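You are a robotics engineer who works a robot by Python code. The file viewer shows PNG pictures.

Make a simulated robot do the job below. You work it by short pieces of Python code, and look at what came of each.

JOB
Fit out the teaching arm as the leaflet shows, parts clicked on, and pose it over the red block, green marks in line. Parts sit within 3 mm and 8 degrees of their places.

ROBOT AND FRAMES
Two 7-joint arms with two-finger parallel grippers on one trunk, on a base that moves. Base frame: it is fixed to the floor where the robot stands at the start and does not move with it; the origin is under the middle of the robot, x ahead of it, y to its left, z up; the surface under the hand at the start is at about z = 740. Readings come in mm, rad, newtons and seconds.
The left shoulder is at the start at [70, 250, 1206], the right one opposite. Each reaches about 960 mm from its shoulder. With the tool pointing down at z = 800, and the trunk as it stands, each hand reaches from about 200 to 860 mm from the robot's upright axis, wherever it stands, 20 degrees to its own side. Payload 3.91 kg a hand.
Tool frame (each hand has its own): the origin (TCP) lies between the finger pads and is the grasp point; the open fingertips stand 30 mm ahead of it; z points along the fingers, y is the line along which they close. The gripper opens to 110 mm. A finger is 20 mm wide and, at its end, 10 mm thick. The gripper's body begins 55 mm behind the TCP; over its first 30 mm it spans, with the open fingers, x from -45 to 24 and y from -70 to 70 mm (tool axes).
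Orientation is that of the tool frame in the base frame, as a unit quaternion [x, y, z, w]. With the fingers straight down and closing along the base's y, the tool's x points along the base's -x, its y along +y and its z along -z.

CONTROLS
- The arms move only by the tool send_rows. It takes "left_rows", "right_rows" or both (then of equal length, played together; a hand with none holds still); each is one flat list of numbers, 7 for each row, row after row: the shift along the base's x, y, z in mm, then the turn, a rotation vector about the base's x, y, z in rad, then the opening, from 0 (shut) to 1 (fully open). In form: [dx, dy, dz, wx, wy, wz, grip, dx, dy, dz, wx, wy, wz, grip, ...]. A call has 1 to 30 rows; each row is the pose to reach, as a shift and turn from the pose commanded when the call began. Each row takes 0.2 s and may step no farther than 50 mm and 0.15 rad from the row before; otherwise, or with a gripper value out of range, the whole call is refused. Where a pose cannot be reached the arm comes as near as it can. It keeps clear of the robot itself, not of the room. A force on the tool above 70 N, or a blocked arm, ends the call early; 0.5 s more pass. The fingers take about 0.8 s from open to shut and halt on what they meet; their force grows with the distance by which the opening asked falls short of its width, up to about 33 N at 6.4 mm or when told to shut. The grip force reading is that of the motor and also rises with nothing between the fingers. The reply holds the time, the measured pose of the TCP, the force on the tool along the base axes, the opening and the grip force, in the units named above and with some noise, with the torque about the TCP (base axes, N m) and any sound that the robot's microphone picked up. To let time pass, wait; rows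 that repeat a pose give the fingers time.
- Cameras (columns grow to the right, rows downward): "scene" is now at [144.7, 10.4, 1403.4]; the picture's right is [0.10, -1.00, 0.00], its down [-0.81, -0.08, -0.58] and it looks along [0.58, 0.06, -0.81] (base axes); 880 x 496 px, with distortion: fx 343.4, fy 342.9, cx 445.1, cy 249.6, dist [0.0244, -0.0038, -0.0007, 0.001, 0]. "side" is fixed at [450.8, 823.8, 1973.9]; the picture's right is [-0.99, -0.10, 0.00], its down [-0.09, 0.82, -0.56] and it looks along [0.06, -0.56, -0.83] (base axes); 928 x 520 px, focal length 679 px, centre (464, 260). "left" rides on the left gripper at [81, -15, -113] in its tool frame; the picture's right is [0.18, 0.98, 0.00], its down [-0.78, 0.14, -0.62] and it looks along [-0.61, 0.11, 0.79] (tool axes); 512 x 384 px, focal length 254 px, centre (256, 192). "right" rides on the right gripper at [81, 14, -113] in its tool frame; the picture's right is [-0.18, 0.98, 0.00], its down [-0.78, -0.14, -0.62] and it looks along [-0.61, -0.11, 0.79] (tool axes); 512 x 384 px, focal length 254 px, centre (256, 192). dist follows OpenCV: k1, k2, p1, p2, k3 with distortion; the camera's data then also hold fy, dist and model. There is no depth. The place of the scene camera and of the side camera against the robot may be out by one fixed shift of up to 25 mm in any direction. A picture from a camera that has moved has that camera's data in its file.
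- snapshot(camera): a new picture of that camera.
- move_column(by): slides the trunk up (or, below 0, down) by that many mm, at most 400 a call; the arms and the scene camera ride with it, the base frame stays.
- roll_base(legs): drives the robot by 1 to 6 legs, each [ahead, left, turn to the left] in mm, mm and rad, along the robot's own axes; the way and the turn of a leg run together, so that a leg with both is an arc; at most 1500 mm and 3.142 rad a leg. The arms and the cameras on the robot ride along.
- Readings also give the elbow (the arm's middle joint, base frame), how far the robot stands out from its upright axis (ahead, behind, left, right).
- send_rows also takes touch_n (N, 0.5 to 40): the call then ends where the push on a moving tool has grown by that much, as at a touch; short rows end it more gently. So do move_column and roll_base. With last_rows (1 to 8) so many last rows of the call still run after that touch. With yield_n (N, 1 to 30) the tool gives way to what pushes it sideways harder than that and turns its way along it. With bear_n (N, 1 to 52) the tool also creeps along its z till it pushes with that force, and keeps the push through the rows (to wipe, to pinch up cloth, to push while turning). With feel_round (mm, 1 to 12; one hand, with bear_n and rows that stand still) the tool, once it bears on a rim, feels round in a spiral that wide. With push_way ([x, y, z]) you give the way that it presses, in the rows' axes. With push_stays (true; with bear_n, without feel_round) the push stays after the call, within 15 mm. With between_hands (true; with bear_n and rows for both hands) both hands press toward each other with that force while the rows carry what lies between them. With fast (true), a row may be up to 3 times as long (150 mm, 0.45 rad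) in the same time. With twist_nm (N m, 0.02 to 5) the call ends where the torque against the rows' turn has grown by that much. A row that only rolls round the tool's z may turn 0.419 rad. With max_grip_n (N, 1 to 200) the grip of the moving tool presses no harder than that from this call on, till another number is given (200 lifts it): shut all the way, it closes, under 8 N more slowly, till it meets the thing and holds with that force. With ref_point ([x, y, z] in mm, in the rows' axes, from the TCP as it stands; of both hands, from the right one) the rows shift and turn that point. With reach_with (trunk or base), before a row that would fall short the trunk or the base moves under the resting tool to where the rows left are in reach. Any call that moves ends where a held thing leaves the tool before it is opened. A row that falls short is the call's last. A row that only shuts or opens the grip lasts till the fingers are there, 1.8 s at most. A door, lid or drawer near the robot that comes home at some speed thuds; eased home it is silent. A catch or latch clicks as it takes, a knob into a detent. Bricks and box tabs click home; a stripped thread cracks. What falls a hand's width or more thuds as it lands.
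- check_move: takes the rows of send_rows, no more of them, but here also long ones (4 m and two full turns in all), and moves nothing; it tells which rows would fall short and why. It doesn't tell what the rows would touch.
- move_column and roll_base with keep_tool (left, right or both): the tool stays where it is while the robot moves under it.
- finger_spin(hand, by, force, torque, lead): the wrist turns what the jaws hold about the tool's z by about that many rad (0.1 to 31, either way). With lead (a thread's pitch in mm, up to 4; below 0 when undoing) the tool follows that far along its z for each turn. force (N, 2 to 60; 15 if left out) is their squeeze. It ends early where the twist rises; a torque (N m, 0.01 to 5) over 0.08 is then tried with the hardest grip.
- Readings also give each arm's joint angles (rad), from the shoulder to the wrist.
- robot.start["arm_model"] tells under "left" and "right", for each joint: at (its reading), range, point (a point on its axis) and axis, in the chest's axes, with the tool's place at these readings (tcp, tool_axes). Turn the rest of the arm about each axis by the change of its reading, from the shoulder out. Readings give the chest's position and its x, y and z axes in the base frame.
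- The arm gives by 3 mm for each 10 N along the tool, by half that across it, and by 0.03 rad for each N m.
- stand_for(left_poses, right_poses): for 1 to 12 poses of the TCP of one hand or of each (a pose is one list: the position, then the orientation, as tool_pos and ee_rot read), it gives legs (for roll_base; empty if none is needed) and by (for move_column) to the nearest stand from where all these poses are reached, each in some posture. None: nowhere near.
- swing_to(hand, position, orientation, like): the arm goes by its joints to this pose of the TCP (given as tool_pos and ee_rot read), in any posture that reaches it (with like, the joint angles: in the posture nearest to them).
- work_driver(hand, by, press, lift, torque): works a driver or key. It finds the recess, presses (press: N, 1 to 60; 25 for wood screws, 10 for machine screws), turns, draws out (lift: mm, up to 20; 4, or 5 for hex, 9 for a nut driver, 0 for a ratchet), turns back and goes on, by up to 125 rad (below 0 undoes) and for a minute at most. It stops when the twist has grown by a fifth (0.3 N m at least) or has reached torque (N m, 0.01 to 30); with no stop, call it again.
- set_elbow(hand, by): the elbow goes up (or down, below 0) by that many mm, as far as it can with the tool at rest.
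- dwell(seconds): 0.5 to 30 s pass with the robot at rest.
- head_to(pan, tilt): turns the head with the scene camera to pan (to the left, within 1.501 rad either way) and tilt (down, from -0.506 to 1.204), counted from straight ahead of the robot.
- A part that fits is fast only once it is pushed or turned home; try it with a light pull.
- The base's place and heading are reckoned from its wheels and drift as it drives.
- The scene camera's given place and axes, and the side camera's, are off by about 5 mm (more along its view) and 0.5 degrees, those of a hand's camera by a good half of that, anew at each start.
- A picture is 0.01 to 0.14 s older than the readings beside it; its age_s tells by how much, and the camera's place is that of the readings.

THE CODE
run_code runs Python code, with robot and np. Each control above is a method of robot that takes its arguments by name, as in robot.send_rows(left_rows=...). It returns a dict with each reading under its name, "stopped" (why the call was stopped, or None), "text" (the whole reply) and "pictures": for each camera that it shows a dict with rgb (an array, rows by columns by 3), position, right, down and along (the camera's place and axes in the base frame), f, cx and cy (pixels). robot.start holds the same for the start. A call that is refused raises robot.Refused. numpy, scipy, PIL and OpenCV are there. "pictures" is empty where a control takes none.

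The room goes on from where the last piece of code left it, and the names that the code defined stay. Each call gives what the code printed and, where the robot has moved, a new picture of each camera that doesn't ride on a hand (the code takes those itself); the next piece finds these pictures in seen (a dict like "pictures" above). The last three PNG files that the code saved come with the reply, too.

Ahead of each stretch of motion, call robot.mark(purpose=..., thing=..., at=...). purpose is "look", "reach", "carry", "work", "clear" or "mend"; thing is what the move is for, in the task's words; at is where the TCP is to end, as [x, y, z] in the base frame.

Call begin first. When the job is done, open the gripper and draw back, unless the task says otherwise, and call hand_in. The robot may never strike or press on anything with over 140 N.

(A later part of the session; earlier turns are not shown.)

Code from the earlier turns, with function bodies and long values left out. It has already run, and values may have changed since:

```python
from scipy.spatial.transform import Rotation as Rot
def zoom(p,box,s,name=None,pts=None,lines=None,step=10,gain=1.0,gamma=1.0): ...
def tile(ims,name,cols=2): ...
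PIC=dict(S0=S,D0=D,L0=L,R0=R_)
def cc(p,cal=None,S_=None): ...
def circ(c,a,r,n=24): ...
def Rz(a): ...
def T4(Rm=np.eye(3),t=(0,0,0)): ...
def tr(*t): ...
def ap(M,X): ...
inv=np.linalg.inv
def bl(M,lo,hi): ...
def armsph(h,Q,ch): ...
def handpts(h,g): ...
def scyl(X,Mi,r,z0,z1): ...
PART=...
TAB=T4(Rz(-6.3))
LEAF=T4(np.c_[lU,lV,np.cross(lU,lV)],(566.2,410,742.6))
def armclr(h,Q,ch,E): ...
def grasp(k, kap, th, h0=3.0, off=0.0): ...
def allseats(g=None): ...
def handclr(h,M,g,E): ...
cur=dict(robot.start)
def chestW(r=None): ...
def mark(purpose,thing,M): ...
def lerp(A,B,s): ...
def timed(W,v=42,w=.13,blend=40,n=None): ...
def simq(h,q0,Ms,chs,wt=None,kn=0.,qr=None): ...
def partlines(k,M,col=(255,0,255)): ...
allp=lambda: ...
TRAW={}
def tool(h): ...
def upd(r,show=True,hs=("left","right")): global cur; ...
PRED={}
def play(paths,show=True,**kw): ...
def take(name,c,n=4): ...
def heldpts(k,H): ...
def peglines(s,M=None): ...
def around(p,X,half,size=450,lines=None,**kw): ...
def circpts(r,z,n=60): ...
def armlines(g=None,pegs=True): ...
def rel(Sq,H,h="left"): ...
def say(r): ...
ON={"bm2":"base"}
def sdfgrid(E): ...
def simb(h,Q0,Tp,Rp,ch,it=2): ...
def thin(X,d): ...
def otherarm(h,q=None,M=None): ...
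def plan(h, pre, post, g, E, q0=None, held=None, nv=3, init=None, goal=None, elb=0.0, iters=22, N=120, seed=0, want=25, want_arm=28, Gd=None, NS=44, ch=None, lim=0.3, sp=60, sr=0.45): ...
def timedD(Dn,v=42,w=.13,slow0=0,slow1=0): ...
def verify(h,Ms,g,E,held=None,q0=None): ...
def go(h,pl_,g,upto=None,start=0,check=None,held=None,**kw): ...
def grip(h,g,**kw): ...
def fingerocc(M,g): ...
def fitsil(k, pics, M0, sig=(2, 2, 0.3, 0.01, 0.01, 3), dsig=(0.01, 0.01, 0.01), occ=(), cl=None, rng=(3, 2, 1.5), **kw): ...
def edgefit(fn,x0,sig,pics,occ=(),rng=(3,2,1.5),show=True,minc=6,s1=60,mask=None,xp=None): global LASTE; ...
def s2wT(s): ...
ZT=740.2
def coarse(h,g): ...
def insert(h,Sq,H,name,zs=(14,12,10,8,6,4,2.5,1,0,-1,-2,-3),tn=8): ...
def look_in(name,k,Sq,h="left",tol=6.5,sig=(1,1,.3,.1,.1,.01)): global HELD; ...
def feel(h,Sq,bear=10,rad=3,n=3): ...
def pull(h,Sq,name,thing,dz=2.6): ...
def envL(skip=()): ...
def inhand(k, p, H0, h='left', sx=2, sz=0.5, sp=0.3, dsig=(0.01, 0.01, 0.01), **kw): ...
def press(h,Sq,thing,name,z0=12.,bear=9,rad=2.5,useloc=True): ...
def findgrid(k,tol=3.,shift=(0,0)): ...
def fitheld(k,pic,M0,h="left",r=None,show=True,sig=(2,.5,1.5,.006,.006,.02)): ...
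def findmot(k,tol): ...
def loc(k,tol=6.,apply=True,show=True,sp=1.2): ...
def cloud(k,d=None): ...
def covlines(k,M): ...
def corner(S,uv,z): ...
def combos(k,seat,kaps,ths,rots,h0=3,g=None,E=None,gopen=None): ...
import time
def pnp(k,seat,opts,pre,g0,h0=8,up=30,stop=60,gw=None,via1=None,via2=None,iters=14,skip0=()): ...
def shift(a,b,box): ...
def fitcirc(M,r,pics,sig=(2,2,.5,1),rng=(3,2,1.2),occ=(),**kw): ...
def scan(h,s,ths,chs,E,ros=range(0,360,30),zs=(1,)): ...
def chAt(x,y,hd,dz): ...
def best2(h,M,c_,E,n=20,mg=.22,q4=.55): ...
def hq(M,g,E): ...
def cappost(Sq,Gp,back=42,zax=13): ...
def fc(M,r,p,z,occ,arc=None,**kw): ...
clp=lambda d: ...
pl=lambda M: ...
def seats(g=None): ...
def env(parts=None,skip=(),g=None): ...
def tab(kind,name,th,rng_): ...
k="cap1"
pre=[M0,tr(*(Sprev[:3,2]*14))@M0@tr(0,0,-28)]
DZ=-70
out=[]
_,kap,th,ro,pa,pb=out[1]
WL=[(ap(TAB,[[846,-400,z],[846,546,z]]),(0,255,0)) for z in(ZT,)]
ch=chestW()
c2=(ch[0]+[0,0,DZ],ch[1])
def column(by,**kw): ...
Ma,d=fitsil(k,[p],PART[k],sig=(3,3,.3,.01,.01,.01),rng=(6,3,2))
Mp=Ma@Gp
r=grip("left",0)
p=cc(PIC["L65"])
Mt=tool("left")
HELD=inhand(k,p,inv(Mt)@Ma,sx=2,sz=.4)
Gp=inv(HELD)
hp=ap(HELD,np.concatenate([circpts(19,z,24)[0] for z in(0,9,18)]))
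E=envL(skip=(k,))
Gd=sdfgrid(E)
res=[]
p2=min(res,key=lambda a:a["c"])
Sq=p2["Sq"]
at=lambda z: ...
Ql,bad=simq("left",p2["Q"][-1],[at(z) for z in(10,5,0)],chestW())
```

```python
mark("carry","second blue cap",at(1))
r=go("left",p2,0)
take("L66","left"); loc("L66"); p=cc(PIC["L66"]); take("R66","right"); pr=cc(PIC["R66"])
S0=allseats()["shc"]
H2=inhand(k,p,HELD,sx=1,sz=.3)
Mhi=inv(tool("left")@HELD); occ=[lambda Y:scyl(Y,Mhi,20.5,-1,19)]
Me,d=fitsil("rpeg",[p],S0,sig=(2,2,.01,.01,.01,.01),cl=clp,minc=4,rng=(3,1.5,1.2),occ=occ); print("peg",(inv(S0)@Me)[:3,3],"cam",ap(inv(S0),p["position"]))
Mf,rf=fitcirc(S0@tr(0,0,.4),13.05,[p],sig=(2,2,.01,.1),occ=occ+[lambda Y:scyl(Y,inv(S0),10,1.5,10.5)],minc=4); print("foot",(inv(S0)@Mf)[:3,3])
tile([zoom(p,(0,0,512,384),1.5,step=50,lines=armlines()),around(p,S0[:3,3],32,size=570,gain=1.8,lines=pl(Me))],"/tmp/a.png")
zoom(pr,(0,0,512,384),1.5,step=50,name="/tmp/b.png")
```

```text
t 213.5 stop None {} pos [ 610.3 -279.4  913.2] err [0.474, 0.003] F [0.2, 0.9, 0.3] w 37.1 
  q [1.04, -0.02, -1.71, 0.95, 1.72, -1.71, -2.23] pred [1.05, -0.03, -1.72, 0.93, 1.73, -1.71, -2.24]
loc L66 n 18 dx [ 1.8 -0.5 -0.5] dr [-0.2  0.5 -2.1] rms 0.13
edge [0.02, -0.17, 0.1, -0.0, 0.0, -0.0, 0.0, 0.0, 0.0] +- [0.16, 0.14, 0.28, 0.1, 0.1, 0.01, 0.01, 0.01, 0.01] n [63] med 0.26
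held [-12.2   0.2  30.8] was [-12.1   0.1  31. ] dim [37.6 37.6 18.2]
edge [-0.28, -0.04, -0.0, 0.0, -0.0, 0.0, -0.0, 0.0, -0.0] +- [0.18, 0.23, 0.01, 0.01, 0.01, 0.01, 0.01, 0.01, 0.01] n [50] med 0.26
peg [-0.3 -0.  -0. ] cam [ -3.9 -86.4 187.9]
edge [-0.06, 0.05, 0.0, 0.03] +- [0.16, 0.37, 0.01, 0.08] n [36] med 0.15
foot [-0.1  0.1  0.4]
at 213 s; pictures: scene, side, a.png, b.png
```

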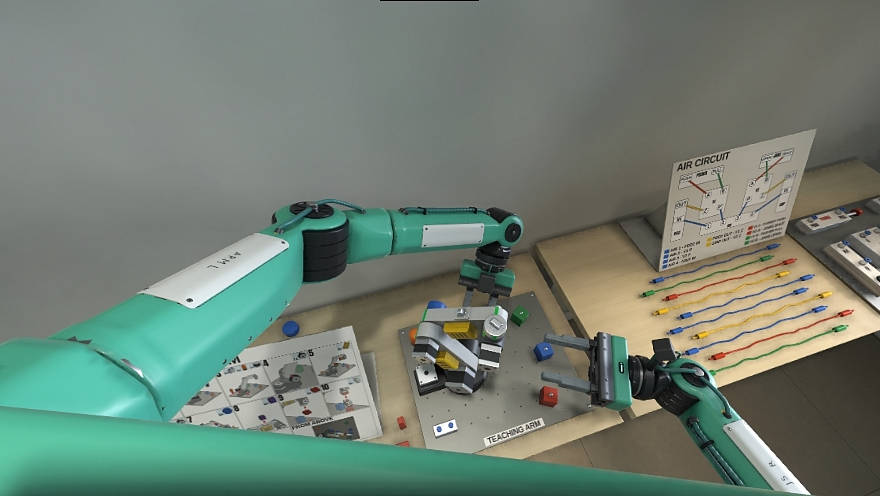

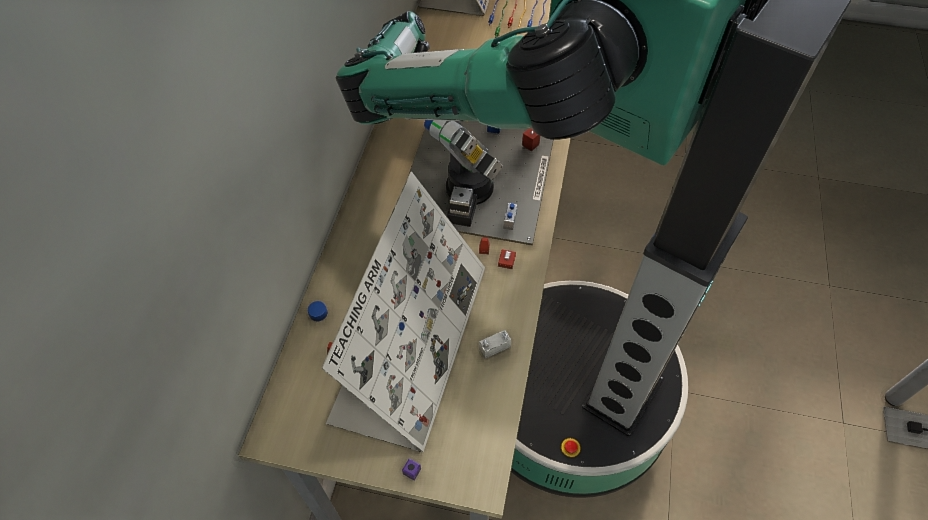

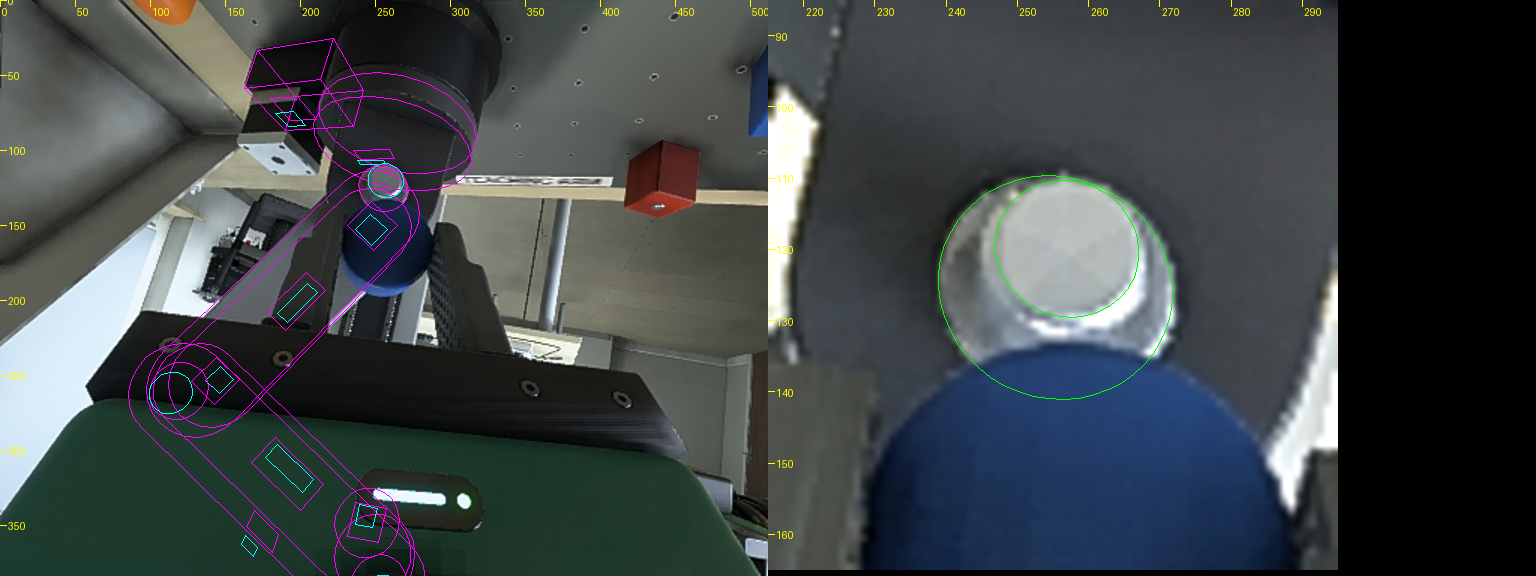

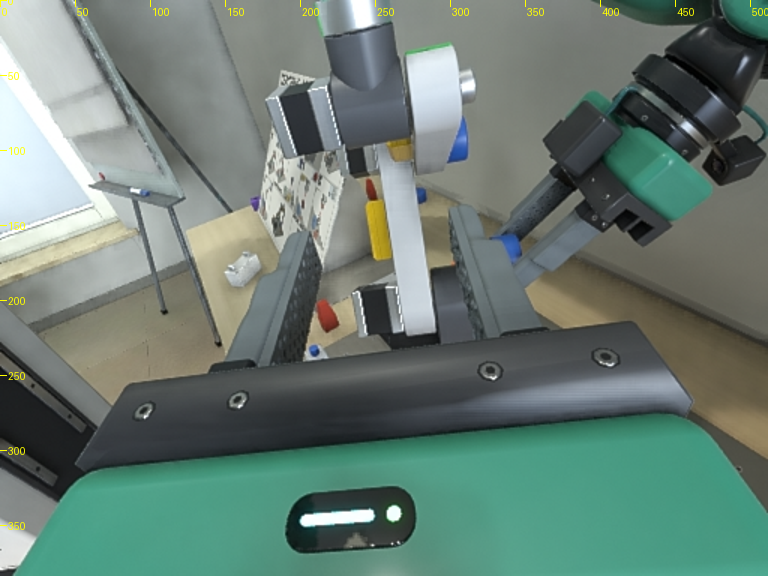

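```python
HELD[:3,3]=(HELD[:3,3]+H2[:3,3])/2
Sq=S0@tr(-.2,0,0)@inv(S0)@Sq
mark("carry","second blue cap",at(1))
r=play({"left":(timed([tool("left"),at(14.5)],v=15,n=5),None)},show=False); say(r)
take("L67","left"); loc("L67"); d=rel(Sq,HELD); assert np.hypot(d[0,3],d[1,3])<2.5 and not r["stopped"]
r=press("left",Sq,"second blue cap","L68",z0=12,bear=8); say(r); p=cc(PIC["L68"]); take("R68","right")
H2=inhand(k,p,HELD,sx=1,sz=.3)
tile([zoom(p,(0,0,512,384),1.3,step=50,lines=armlines()),zoom(cc(PIC["R68"]),(220,20,400,230),2.5)],"/tmp/a.png",cols=2)
```

```text
t 214.7 heard None stop 
loc L67 n 15 dx [ 1.1  0.2 -0.7] dr [-0.4  0.2 -2.5] rms 0.1
  in seat [ 0.5 -0.9 15.6] [-0.1  0.   0.2] F [0.  0.2 0.3] T [-0.01, -0.0, -0.02]
{'left_mean force': [2.54, -2.95, 0.99], 'right_mean force': [0.03, -0.29, -0.05], 'the left tool went since the first touch': [-6.4, 4.3, 0.7], 'heard': 'snap', 'stopped in row 2 (left hand)': 'it sank and bears again, or is held from two sides; the commanded pose is now the measured one'} 218.3 stopped in row 2 (left hand): it sank and bears again, or is held from two sides; the commanded pose is now the measured one
  in seat [-0.1  0.1  2.2] [ 0.4 -0.4 -0.3] F [0.2 0.9 1.8] T [0.07, 0.01, -0.04]
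t 218.3 heard snap stop stopped in row 2 (left hand): it sank and bears again, or is
edge [-0.06, 0.14, 0.18, -0.01, 0.0, -0.0, 0.0, 0.0, 0.0] +- [0.16, 0.15, 0.28, 0.1, 0.1, 0.01, 0.01, 0.01, 0.01] n [63] med 0.3
held [-12.    0.   30.8] was [-12.1   0.1  30.9] dim [37.6 37.6 18.2]
at 218 s; pictures: scene, side, a.png
```

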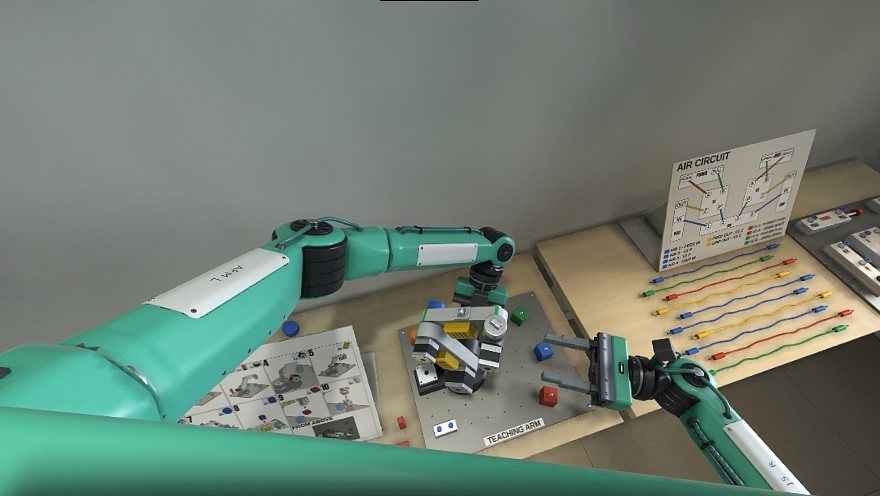

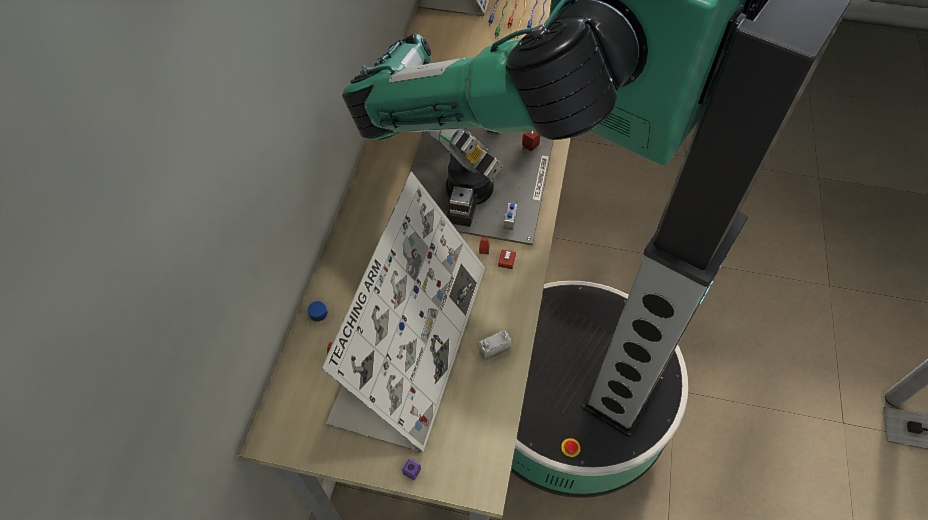

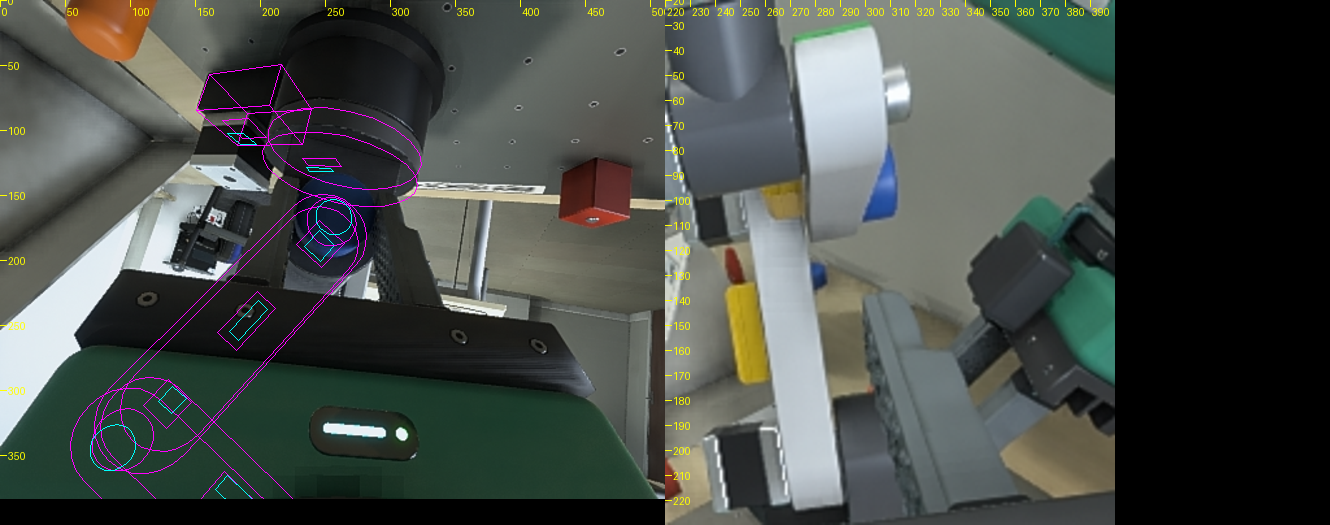

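```python
pull("left",Sq,"L69","second blue cap",dz=3.8)
PART[k]=allseats()["shc"]@tr(0,0,1.5); ON[k]="shc"; Sprev=Sq.copy()
# where the wall really is: its foot and the table's back edge in the last close pictures
p=cc(PIC["L65"]); zoom(p,(260,0,400,240),3,gain=1.6,lines=[(ap(TAB,[[w,-100,ZT],[w,546,ZT]]),c) for w,c in((846,(0,255,0)),(856,(255,0,0)))],name="/tmp/a.png")
ch=chestW(); chs={0:ch}; E=env(skip=("cap2",))
for th in(-28,-31,-34,-38,-44): tab("pick","cap2",th,range(-30,70,3)); tab("place","wrc",th,range(98,150,6))
for th in(28,32,36): tab("pick","cap2",th,range(130,240,3)); tab("place","wrc",th,range(280,340,6))
```

```text
t 218.8 heard None stop 
  in seat [-0.2  0.1  2.3] [ 0.3 -0.3 -0.3] F [ 0.6 -0.7 -6.3] T [-0.02, -0.02, -0.06]
pick cap2 -28 {0: (17, 30)}
place wrc -28 {0: (29, 122)}
pick cap2 -31 {0: (17, 33)}
place wrc -31 {0: (34, 122)}
pick cap2 -34 {0: (17, 36)}
place wrc -34 {0: (46, 128)}
pick cap2 -38 {0: (16, 39)}
place wrc -38 {0: (54, 128)}
pick cap2 -44 {0: (14, 45)}
place wrc -44 {0: (64, 128)}
pick cap2 28 {0: (19, 208)}
place wrc 28 {0: (25, 298)}
pick cap2 32 {0: (17, 214)}
place wrc 32 {0: (38, 304)}
pick cap2 36 {0: (16, 217)}
place wrc 36 {0: (53, 310)}
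at 219 s; pictures: scene, side, a.png
```

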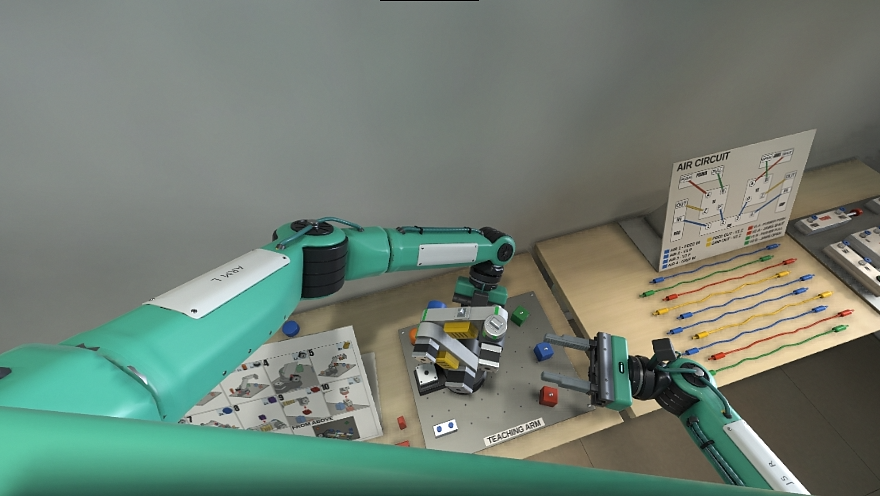

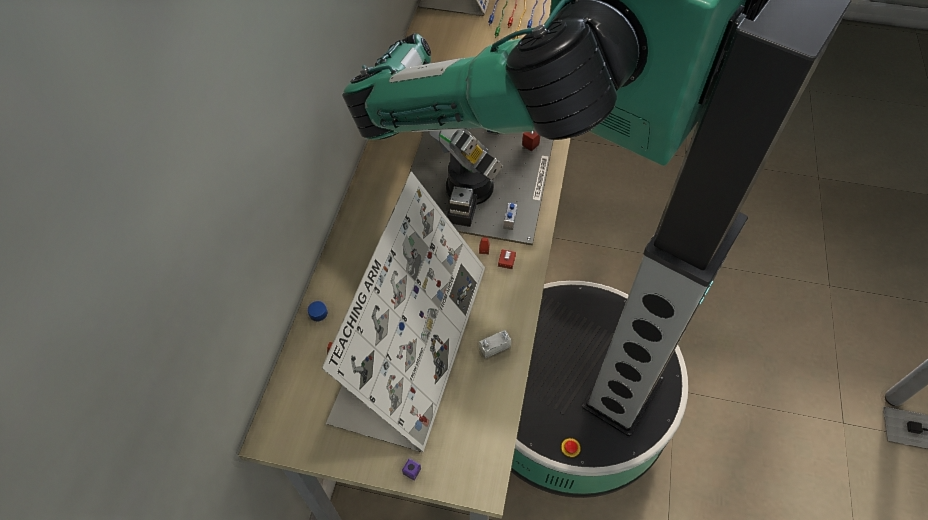

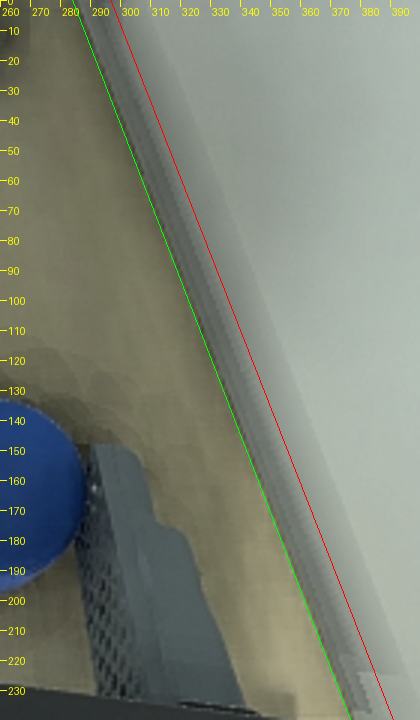

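```python
k="cap2"; E=envL(skip=(k,)); Gd=sdfgrid(E); M0=tool("left"); pre=[M0,tr(*(Sprev[:3,2]*14))@M0@tr(0,0,-24)]; out=[]; t0=time.time()
for kap,th in((36,-33),(40,-35)):
    Gp=grasp(k,kap,th); Mp=PART[k]@Gp; print("pick",kap,handclr("left",Mp,47,E),end=" ")
    for sd in(0,1):
        a=plan("left",pre,[tr(-3,0,20)@Mp@tr(0,0,-12),Mp],47,E,Gd=Gd,iters=30,nv=4,seed=sd,init=dict(via=[(680,-240,900),(740,-130,860),(775,-20,830),(795,70,815)]))
        if sd==0 or a["c"]<a0["c"]: a0=a
    a=a0
    for ro in(126,):
        Sq_=allseats()["wrc"]@T4(Rz(ro-kap)); print("   place",ro,end=" ")
        b=plan("left",[Mp,tr(-3,0,22)@Mp],cappost(Sq_,Gp),38,E,Gd=Gd,q0=a["Q"][-1],held=heldpts(k,inv(Gp)),iters=26,nv=4,init=dict(via=[(790,50,820),(760,-70,880),(700,-200,980),(620,-300,1070)]))
        out.append((round(a["c"]+b["c"],1),kap,th,ro,a,b))
out.sort(key=lambda o:o[0]); print([o[:4] for o in out],time.time()-t0)
for o_ in out: verify("left",o_[4]["Ms"],47,E)
```

```text
pick 36 ((10.5, 'wall'), (16.2, 'wall')) {'c': 12.3, 'hand': 18, 'short': 0, 'arm': 10, 'armend': 17, 'self': 201, 'lim': 0.18, 'j': 2, 'err': 1.1, 'Lq': 3.5, 'Lt': 568, 'La': 2.1, 'minq6': 1.08} elbow by 0 q [1.02, 0.77, -2.21, 1.51, 0.5, -1.08, -0.48]
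{'c': 12.3, 'hand': 18, 'short': 0, 'arm': 10, 'armend': 14, 'self': 201, 'lim': 0.18, 'j': 2, 'err': 0.9, 'Lq': 3.4, 'Lt': 573, 'La': 2.0, 'minq6': 1.1} elbow by 0 q [0.98, 0.79, -2.14, 1.51, 0.48, -1.1, -0.53]
   place 126 {'c': 16.7, 'hand': 16, 'short': 0, 'arm': 15, 'armend': 48, 'self': 235, 'lim': 0.1, 'j': 6, 'err': 1.1, 'Lq': 3.5, 'Lt': 695, 'La': 2.5, 'minq6': 0.86} elbow by 0 q [1.25, -0.05, -1.78, 1.02, 2.18, -1.87, -2.09]
pick 40 ((9.4, 'wall'), (13.8, 'wall')) {'c': 11.2, 'hand': 18, 'short': 0, 'arm': 14, 'armend': 18, 'self': 201, 'lim': 0.18, 'j': 2, 'err': 1.7, 'Lq': 3.4, 'Lt': 595, 'La': 2.0, 'minq6': 1.13} elbow by 0 q [1.01, 0.75, -2.2, 1.49, 0.54, -1.13, -0.44]
{'c': 11.1, 'hand': 18, 'short': 0, 'arm': 14, 'armend': 20, 'self': 201, 'lim': 0.18, 'j': 2, 'err': 1.3, 'Lq': 3.3, 'Lt': 564, 'La': 2.2, 'minq6': 1.12} elbow by 0 q [1.04, 0.74, -2.24, 1.49, 0.55, -1.12, -0.42]
   place 126 {'c': 15.6, 'hand': 13, 'short': 0, 'arm': 18, 'armend': 52, 'self': 233, 'lim': 0.08, 'j': 6, 'err': 0.8, 'Lq': 3.2, 'Lt': 692, 'La': 2.3, 'minq6': 1.14} elbow by 0 q [1.22, -0.04, -1.71, 1.05, 2.09, -1.88, -2.05]
[(26.7, 40, -35, 126), (29.0, 36, -33, 126)] 67.79905009269714
verify n 49 fing (3.0, 'table', 48) body (13.8, 'wall', 48) held None arm 13 45 miss 0.2 q [1.03, 0.74, -2.24, 1.49, 0.55, -1.12, -0.42]
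verify n 49 fing (3.0, 'table', 48) body (16.2, 'wall', 48) held None arm 10 45 miss 0.2 q [1.02, 0.77, -2.21, 1.51, 0.5, -1.08, -0.49]
at 219 s; pictures: none, as the robot has not moved
```

```python
print("leaf top corners",ap(LEAF,[[0,302,0],[421,302,0],[0,0,0],[421,0,0]]).round(0), E["wall"](ap(LEAF,[[0,302,0],[421,302,0],[0,0,0],[421,0,0]])))
a=out[0][4]
for i in(40,43,45,48):
    C,r_=armsph("left",a["Q"][i-1],chestW()); print(i,a["Ms"][i][:3,3].round(0),"leaf",(E["leaf"](C[0])-r_).round(0)[:7],"wall",(E["wall"](C[0])-r_).round(0)[:13],C[0,0].round(0))
take("S70","scene"); take("D70","side")
ims=[]
for nm in("S70","D70"):
    p=cc(PIC[nm]); C,r_=armsph("left",np.array(cur["left_joint angles"]),chestW()); ln=[(circ(c,(c-p["position"])/np.linalg.norm(c-p["position"]),rr,40),(255,0,255)) for c,rr in zip(C[0,:14],r_)]
    ims.append(around(p,C[0,5],260,size=750,lines=ln+bl(LEAF,(0,0,-1),(421,302,0))))
tile(ims,"/tmp/a.png")
```

```text
leaf top corners [[ 715.  383. 1004.]
 [ 640.  -31. 1004.]
 [ 566.  410.  743.]
 [ 491.   -4.  743.]] [177.3 206.4 328.2 357.2]
40 [794.  86. 805.] leaf [41. 63. 39. 35. 39. 47. 60.] wall [84. 57. 67. 66. 65. 63. 62. 60. 59. 58. 56. 55. 53.] [718. -18. 945.]
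43 [800. 117. 812.] leaf [18. 39. 18. 21. 31. 45. 63.] wall [97. 72. 81. 79. 77. 75. 73. 71. 69. 66. 64. 62. 60.] [710.  40. 961.]
45 [804. 128. 810.] leaf [14. 33. 13. 16. 27. 43. 61.] wall [101.  76.  85.  83.  81.  79.  77.  75.  73.  71.  69.  67.  66.] [709.  63. 962.]
48 [815. 135. 774.] leaf [39. 58. 30. 21. 20. 28. 42.] wall [92. 67. 77. 76. 76. 75. 74. 73. 72. 72. 71. 70. 69.] [719.  72. 926.]
at 219 s; pictures: a.png
```

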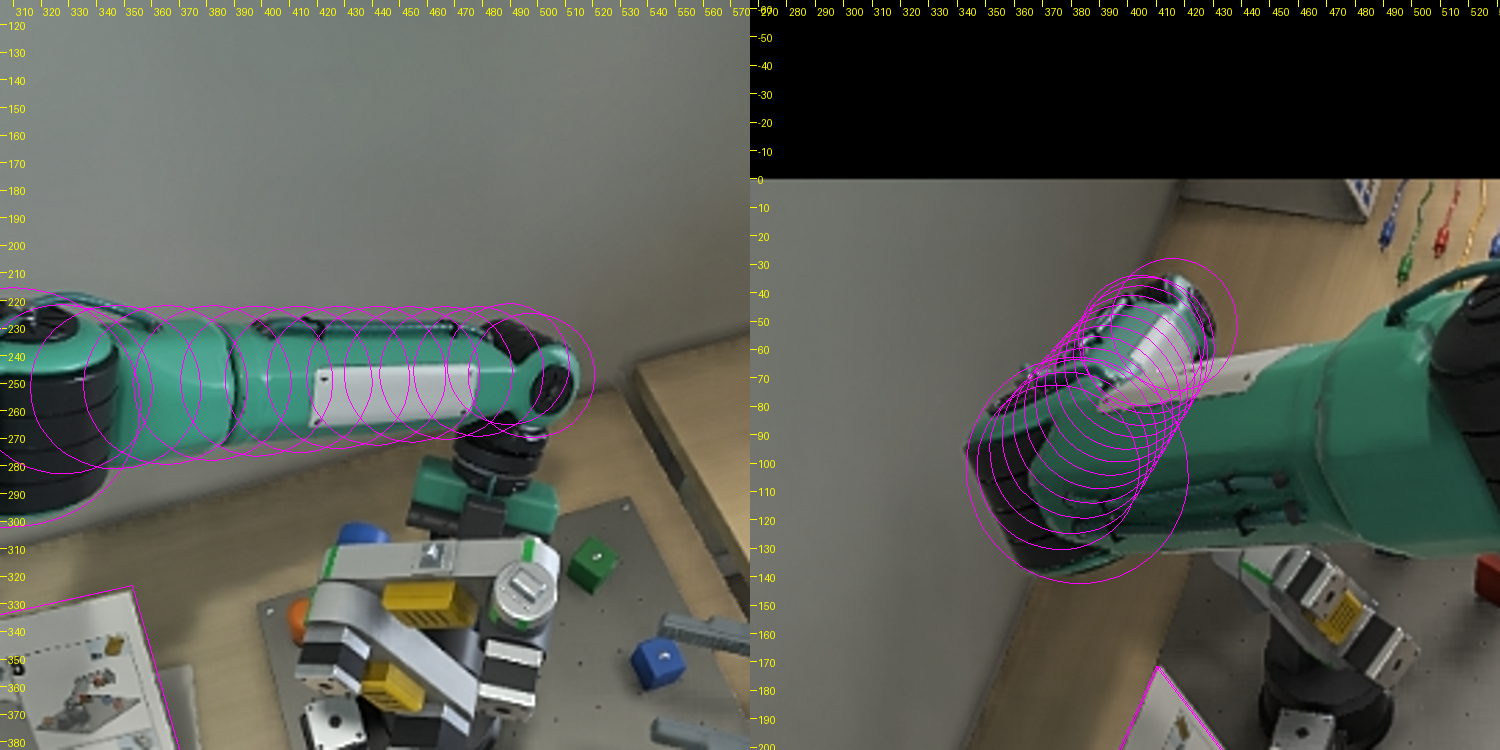

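```python
kap,th=40,-35; Gp=grasp(k,kap,th); Mp=PART[k]@Gp; Ea=envL(); res=[]
for sd in(0,1,2):
    a=plan("left",pre,[tr(-3,-3,24)@Mp,Mp],47,E,Gd=Gd,iters=32,nv=4,seed=sd,init=dict(via=[(680,-240,900),(740,-130,860),(775,-20,830),(800,70,815)])); res.append(a)
    n=len(a["Ms"])-a["npost"]; verify("left",a["Ms"][3:n],47,Ea,q0=a["Q"][2])
pa=min(res,key=lambda a:a["c"]); print(np.round([M[:3,3] for M in pa["Ms"][::4]]))
fp,bp=handpts("left",47); print([round(float(Ea["cap2"](ap(M,fp)).min())) for M in pa["Ms"][-12:]],[round(float(Ea["wall"](ap(M,np.r_[fp,bp])).min())) for M in pa["Ms"][::3]])
```

```text
{'c': 9.9, 'hand': 15, 'short': 0, 'arm': 19, 'armend': 21, 'self': 201, 'lim': 0.18, 'j': 2, 'err': 1.9, 'Lq': 3.3, 'Lt': 561, 'La': 2.1, 'minq6': 1.11} elbow by 0 q [1.05, 0.73, -2.26, 1.49, 0.56, -1.11, -0.41]
verify n 44 fing (10.3, 'cap2', 43) body (16.4, 'wall', 43) held None arm 19 42 miss 0.2 q [1.09, 0.76, -2.26, 1.57, 0.56, -1.16, -0.41]
{'c': 10.7, 'hand': 15, 'short': 1, 'arm': 18, 'armend': 19, 'self': 201, 'lim': 0.18, 'j': 2, 'err': 0.8, 'Lq': 3.4, 'Lt': 578, 'La': 2.3, 'minq6': 1.13} elbow by 0 q [1.02, 0.75, -2.21, 1.49, 0.54, -1.13, -0.44]
verify n 44 fing (10.3, 'cap2', 43) body (16.4, 'wall', 43) held None arm 17 43 miss 0.2 q [1.06, 0.78, -2.21, 1.57, 0.54, -1.17, -0.44]
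{'c': 10.9, 'hand': 15, 'short': 0, 'arm': 16, 'armend': 16, 'self': 201, 'lim': 0.18, 'j': 2, 'err': 0.9, 'Lq': 3.3, 'Lt': 593, 'La': 2.2, 'minq6': 1.15} elbow by 0 q [0.98, 0.76, -2.14, 1.49, 0.52, -1.15, -0.47]
verify n 44 fing (10.3, 'cap2', 43) body (16.4, 'wall', 43) held None arm 16 43 miss 0.2 q [1.02, 0.8, -2.14, 1.57, 0.52, -1.19, -0.48]
[[ 598. -264.  872.]
 [ 625. -287.  893.]
 [ 635. -289.  890.]
 [ 653. -266.  879.]
 [ 699. -223.  877.]
 [ 747. -164.  874.]
 [ 770. -101.  858.]
 [ 774.  -40.  834.]
 [ 773.   12.  813.]
 [ 777.   56.  802.]
 [ 790.   96.  807.]
 [ 807.  126.  809.]
 [ 815.  135.  774.]]
[52, 45, 40, 36, 32, 28, 25, 22, 17, 10, 5, 5] [64, 39, 27, 32, 46, 48, 37, 28, 25, 26, 28, 29, 28, 25, 21, 14, 9]
at 219 s; pictures: none, as the robot has not moved
```

```python
mark("clear","second blue cap",pre[1]); grip("left",47)
mark("reach","third blue cap",Mp)
r=go("left",pa,47,v=32)
take("L71","left"); p=cc(PIC["L71"])
Ma,d=fitsil(k,[p],PART[k],sig=(3,3,.3,.01,.01,.01),rng=(6,3,2)); print(Ma[:3,3],PART[k][:3,3],d)
Mp=Ma@Gp; Ql,bad=simq("left",cur["left_joint angles"],[lerp(tool("left"),Mp,s) for s in(0,.3,.6,1)],chestW()); print("arm",armclr("left",Ql,chestW(),E)[0],handclr("left",Mp,47,E))
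tile([zoom(p,(0,0,512,384),1.3,step=50,lines=allp()+WL,gain=1.4),around(p,ap(Ma,[0,0,10]),40,size=500,lines=partlines(k,Ma),gain=1.4)],"/tmp/a.png")
```

```text
grip left 47.0 0.0 F [-0.7, -0.2, -0.1] T [0.04, 0.0, 0.06] None None
t 226.5 stop None {} pos [813.7 133.3 800.3] err [3.706, 0.005] F [-1.1, 0.3, 0.4] w 47.0 
  q [1.05, 0.8, -2.18, 1.6, 0.53, -1.19, -0.46] pred [1.09, 0.76, -2.26, 1.57, 0.56, -1.16, -0.41]
edge [0.57, 0.84, 0.11, -0.0, -0.0, -0.0, 0.0, 0.0, 0.0] +- [0.14, 0.15, 0.29, 0.01, 0.01, 0.01, 0.01, 0.01, 0.01] n [74] med 0.26
[824.4 143.5 740.3] [823.8 142.6 740.2] [37.6 37.6 18.2]
arm [18.9 18.3 18.6 18.2] ((8.9, 'wall'), (13.3, 'wall'))
at 227 s; pictures: scene, side, a.png
```

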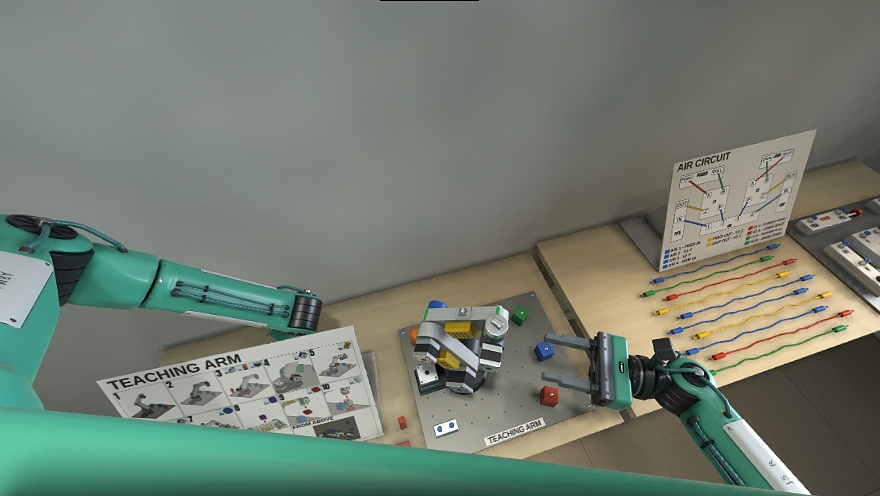

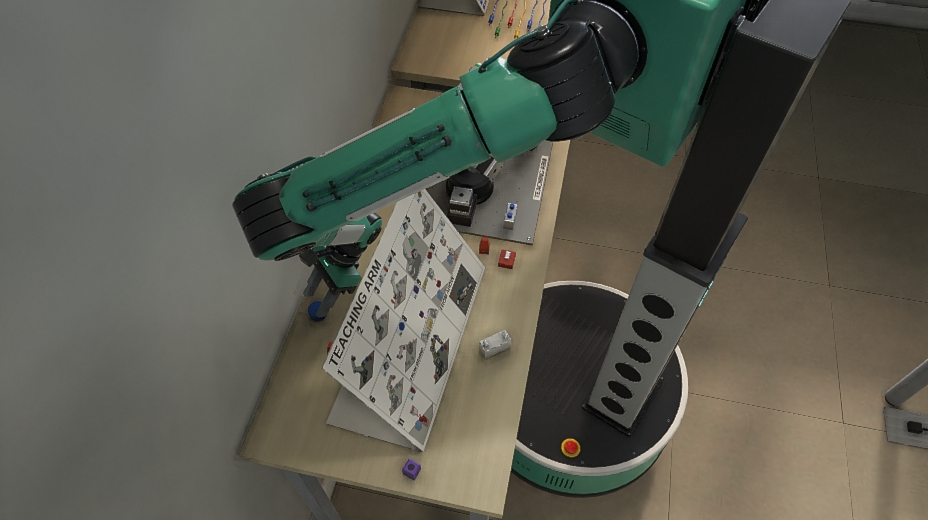

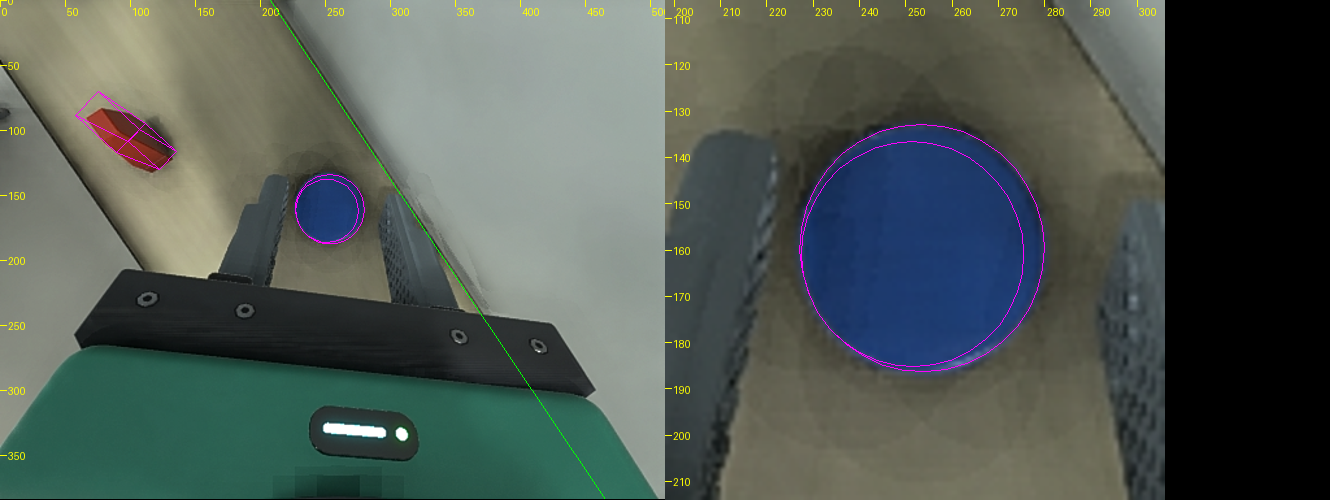

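```python
PART[k]=Ma
mark("reach","third blue cap",Mp)
r=play({"left":(timed([tool("left"),Mp],v=12,n=4),47)},show=False); say(r); print(tool("left")[:3,3]-Mp[:3,3],r["left_wrist_force"])
r=grip("left",0)
take("L72","left"); p=cc(PIC["L72"]); Mt=tool("left")
HELD=inhand(k,p,inv(Mt)@Ma,sx=2,sz=.4); print(inv(Gp)[:3,3],np.degrees(Rot.from_matrix((Gp@HELD)[:3,:3]).as_rotvec()))
tile([zoom(p,(0,0,512,384),1.3,step=50,lines=allp(),gain=1.4),around(p,ap(Ma,[0,0,10]),32,size=500,lines=partlines(k,Mt@HELD),gain=1.4)],"/tmp/b.png")
Gp=inv(HELD); hp=ap(HELD,np.concatenate([circpts(19,z,24)[0] for z in(0,9,18)])); res=[]
for ro,sd in((126,0),(120,1),(114,2)):
    Sq_=allseats()["wrc"]@T4(Rz(ro-kap))
    b=plan("left",[Mt,tr(-3,-6,14)@Mt],cappost(Sq_,Gp,back=38),38,E,Gd=Gd,held=hp,iters=30,nv=4,seed=sd,init=dict(via=[(790,50,810),(760,-70,870),(700,-200,980),(620,-300,1070)]))
    b["Sq"]=Sq_; res.append(b); n=len(b["Ms"])-b["npost"]; verify("left",b["Ms"][2:n],38,E,hp,q0=b["Q"][1]); print("  max q6",np.abs(b["Q"][:,5]).max())
```

```text
t 227.7 heard None stop 
[ 0.1 -1.  -1.2] [-0.1, -0.3, 0.1]
grip left 36.1 32.8 F [0.7, 0.2, 0.0] T [0.0, 0.02, 0.0] None None
edge [0.65, -1.17, 0.22, 0.0, -0.0, -0.0, 0.0, 0.0, 0.0] +- [0.15, 0.15, 0.36, 0.1, 0.1, 0.01, 0.01, 0.01, 0.01] n [60] med 0.26
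held [-7.9  0.1 33.4] was [-7.8 -1.2 33.7] dim [37.6 37.6 18.2]
[-9.2  0.  34.2] [ 0.1  0.1 -0.2]
{'c': 15.3, 'hand': 14, 'short': 0, 'arm': 18, 'armend': 53, 'self': 237, 'lim': 0.13, 'j': 6, 'err': 1.3, 'Lq': 3.8, 'Lt': 668, 'La': 2.7, 'minq6': 0.8} elbow by 0 q [1.27, -0.05, -1.79, 1.06, 2.17, -1.84, -2.07]
verify n 45 fing (14.2, 'wall', 0) body (15.3, 'wall', 0) held (13.8, 'peg_wrc', 44) arm 18 0 miss 0.2 q [1.32, -0.05, -1.76, 1.07, 2.21, -1.88, -2.04]
  max q6 1.8734953882093737
{'c': 13.8, 'hand': 14, 'short': 0, 'arm': 18, 'armend': 47, 'self': 243, 'lim': 0.21, 'j': 6, 'err': 1.9, 'Lq': 4.2, 'Lt': 667, 'La': 3.0, 'minq6': 0.69} elbow by 0 q [1.29, -0.02, -1.83, 1.08, 2.24, -1.77, -2.17]
verify n 45 fing (14.2, 'wall', 0) body (15.3, 'wall', 0) held (13.9, 'peg_wrc', 44) arm 18 0 miss 0.2 q [1.34, -0.01, -1.79, 1.11, 2.27, -1.81, -2.13]
  max q6 1.80134714254354
{'c': 12.8, 'hand': 14, 'short': 0, 'arm': 18, 'armend': 41, 'self': 238, 'lim': 0.18, 'j': 6, 'err': 1.2, 'Lq': 3.2, 'Lt': 665, 'La': 2.4, 'minq6': 1.05} elbow by 0 q [1.21, 0.02, -1.68, 1.11, 2.13, -1.8, -2.19]
verify n 45 fing (14.2, 'wall', 0) body (15.3, 'wall', 0) held (14.2, 'peg_wrc', 44) arm 18 0 miss 0.2 q [1.26, 0.04, -1.65, 1.14, 2.17, -1.83, -2.16]
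  max q6 1.8318453652930606
at 229 s; pictures: scene, side, b.png
```

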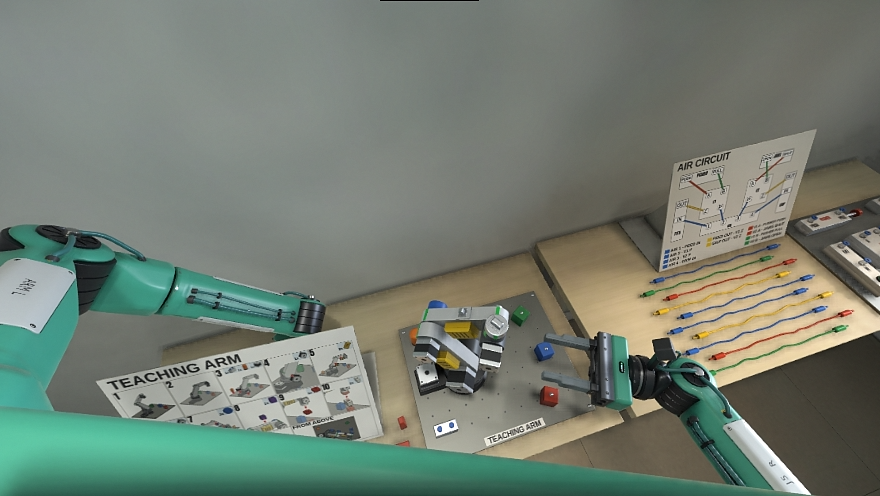

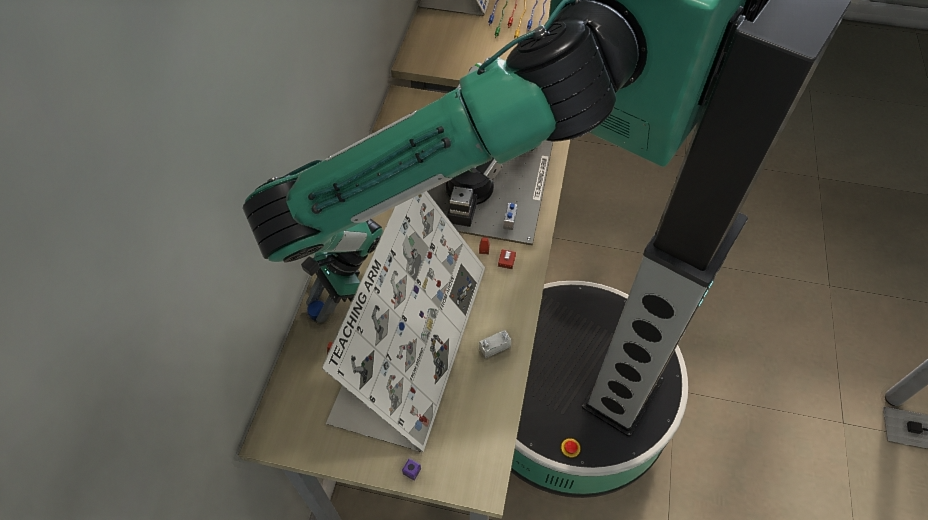

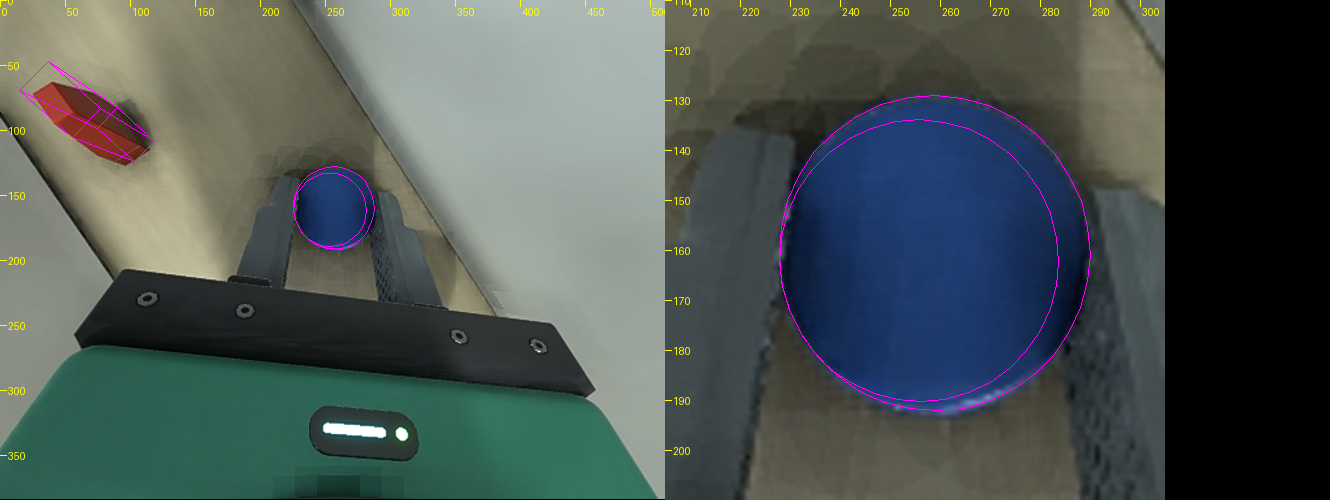

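```python
p2=res[2]; Sq=p2["Sq"]; at=lambda z:Sq@tr(0,0,z)@inv(HELD)
print(armclr("left",p2["Q"],chestW(),E)[0].round(0)[::3])
mark("carry","third blue cap",at(1))
r=go("left",p2,0,v=34)
take("L73","left"); loc("L73"); p=cc(PIC["L73"]); take("R73","right"); pr=cc(PIC["R73"])
S0=allseats()["wrc"]
H2=inhand(k,p,HELD,sx=1,sz=.3)
Mhi=inv(tool("left")@HELD); occ=[lambda Y:scyl(Y,Mhi,20.5,-1,19)]
Me,d=fitsil("rpeg",[p],S0,sig=(2,2,.01,.01,.01,.01),cl=clp,minc=4,rng=(4,2,1.2),occ=occ); print("peg",(inv(S0)@Me)[:3,3],"cam",ap(inv(S0),p["position"]))
tile([zoom(p,(0,0,512,384),1.5,step=50,lines=armlines()),around(p,S0[:3,3],32,size=570,gain=1.8,lines=pl(Me))],"/tmp/a.png")
zoom(pr,(200,0,400,150),4,step=10,name="/tmp/b.png",lines=peglines("wrc")+partlines(k,tool("left")@HELD))
```

```text
[19. 18. 26. 31. 32. 31. 42. 37. 29. 25. 22. 23. 28. 35. 36. 31.]
t 234.9 stop None {} pos [ 588.6 -302.4 1093.6] err [1.11, 0.002] F [-0.6, -0.2, 0.0] w 36.1 
  q [1.25, 0.05, -1.64, 1.17, 2.17, -1.82, -2.14] pred [1.26, 0.04, -1.65, 1.14, 2.17, -1.83, -2.16]
loc L73 n 0 dx [0. 0. 0.] dr [0. 0. 0.] rms 0.0
edge [0.15, -0.11, -0.04, 0.0, 0.0, -0.0, -0.0, 0.0, -0.0] +- [0.14, 0.14, 0.28, 0.1, 0.1, 0.01, 0.01, 0.01, 0.01] n [59] med 0.21
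held [-7.9  0.3 33.5] was [-7.9  0.1 33.4] dim [37.6 37.6 18.2]
edge [-0.36, -1.82, -0.0, 0.0, 0.0, -0.0, -0.0, 0.0, -0.0] +- [0.14, 0.18, 0.01, 0.01, 0.01, 0.01, 0.01, 0.01, 0.01] n [65] med 0.22
peg [-0.4 -1.8 -0. ] cam [  5.5 -50.6 193.3]
at 235 s; pictures: scene, side, a.png, b.png
```

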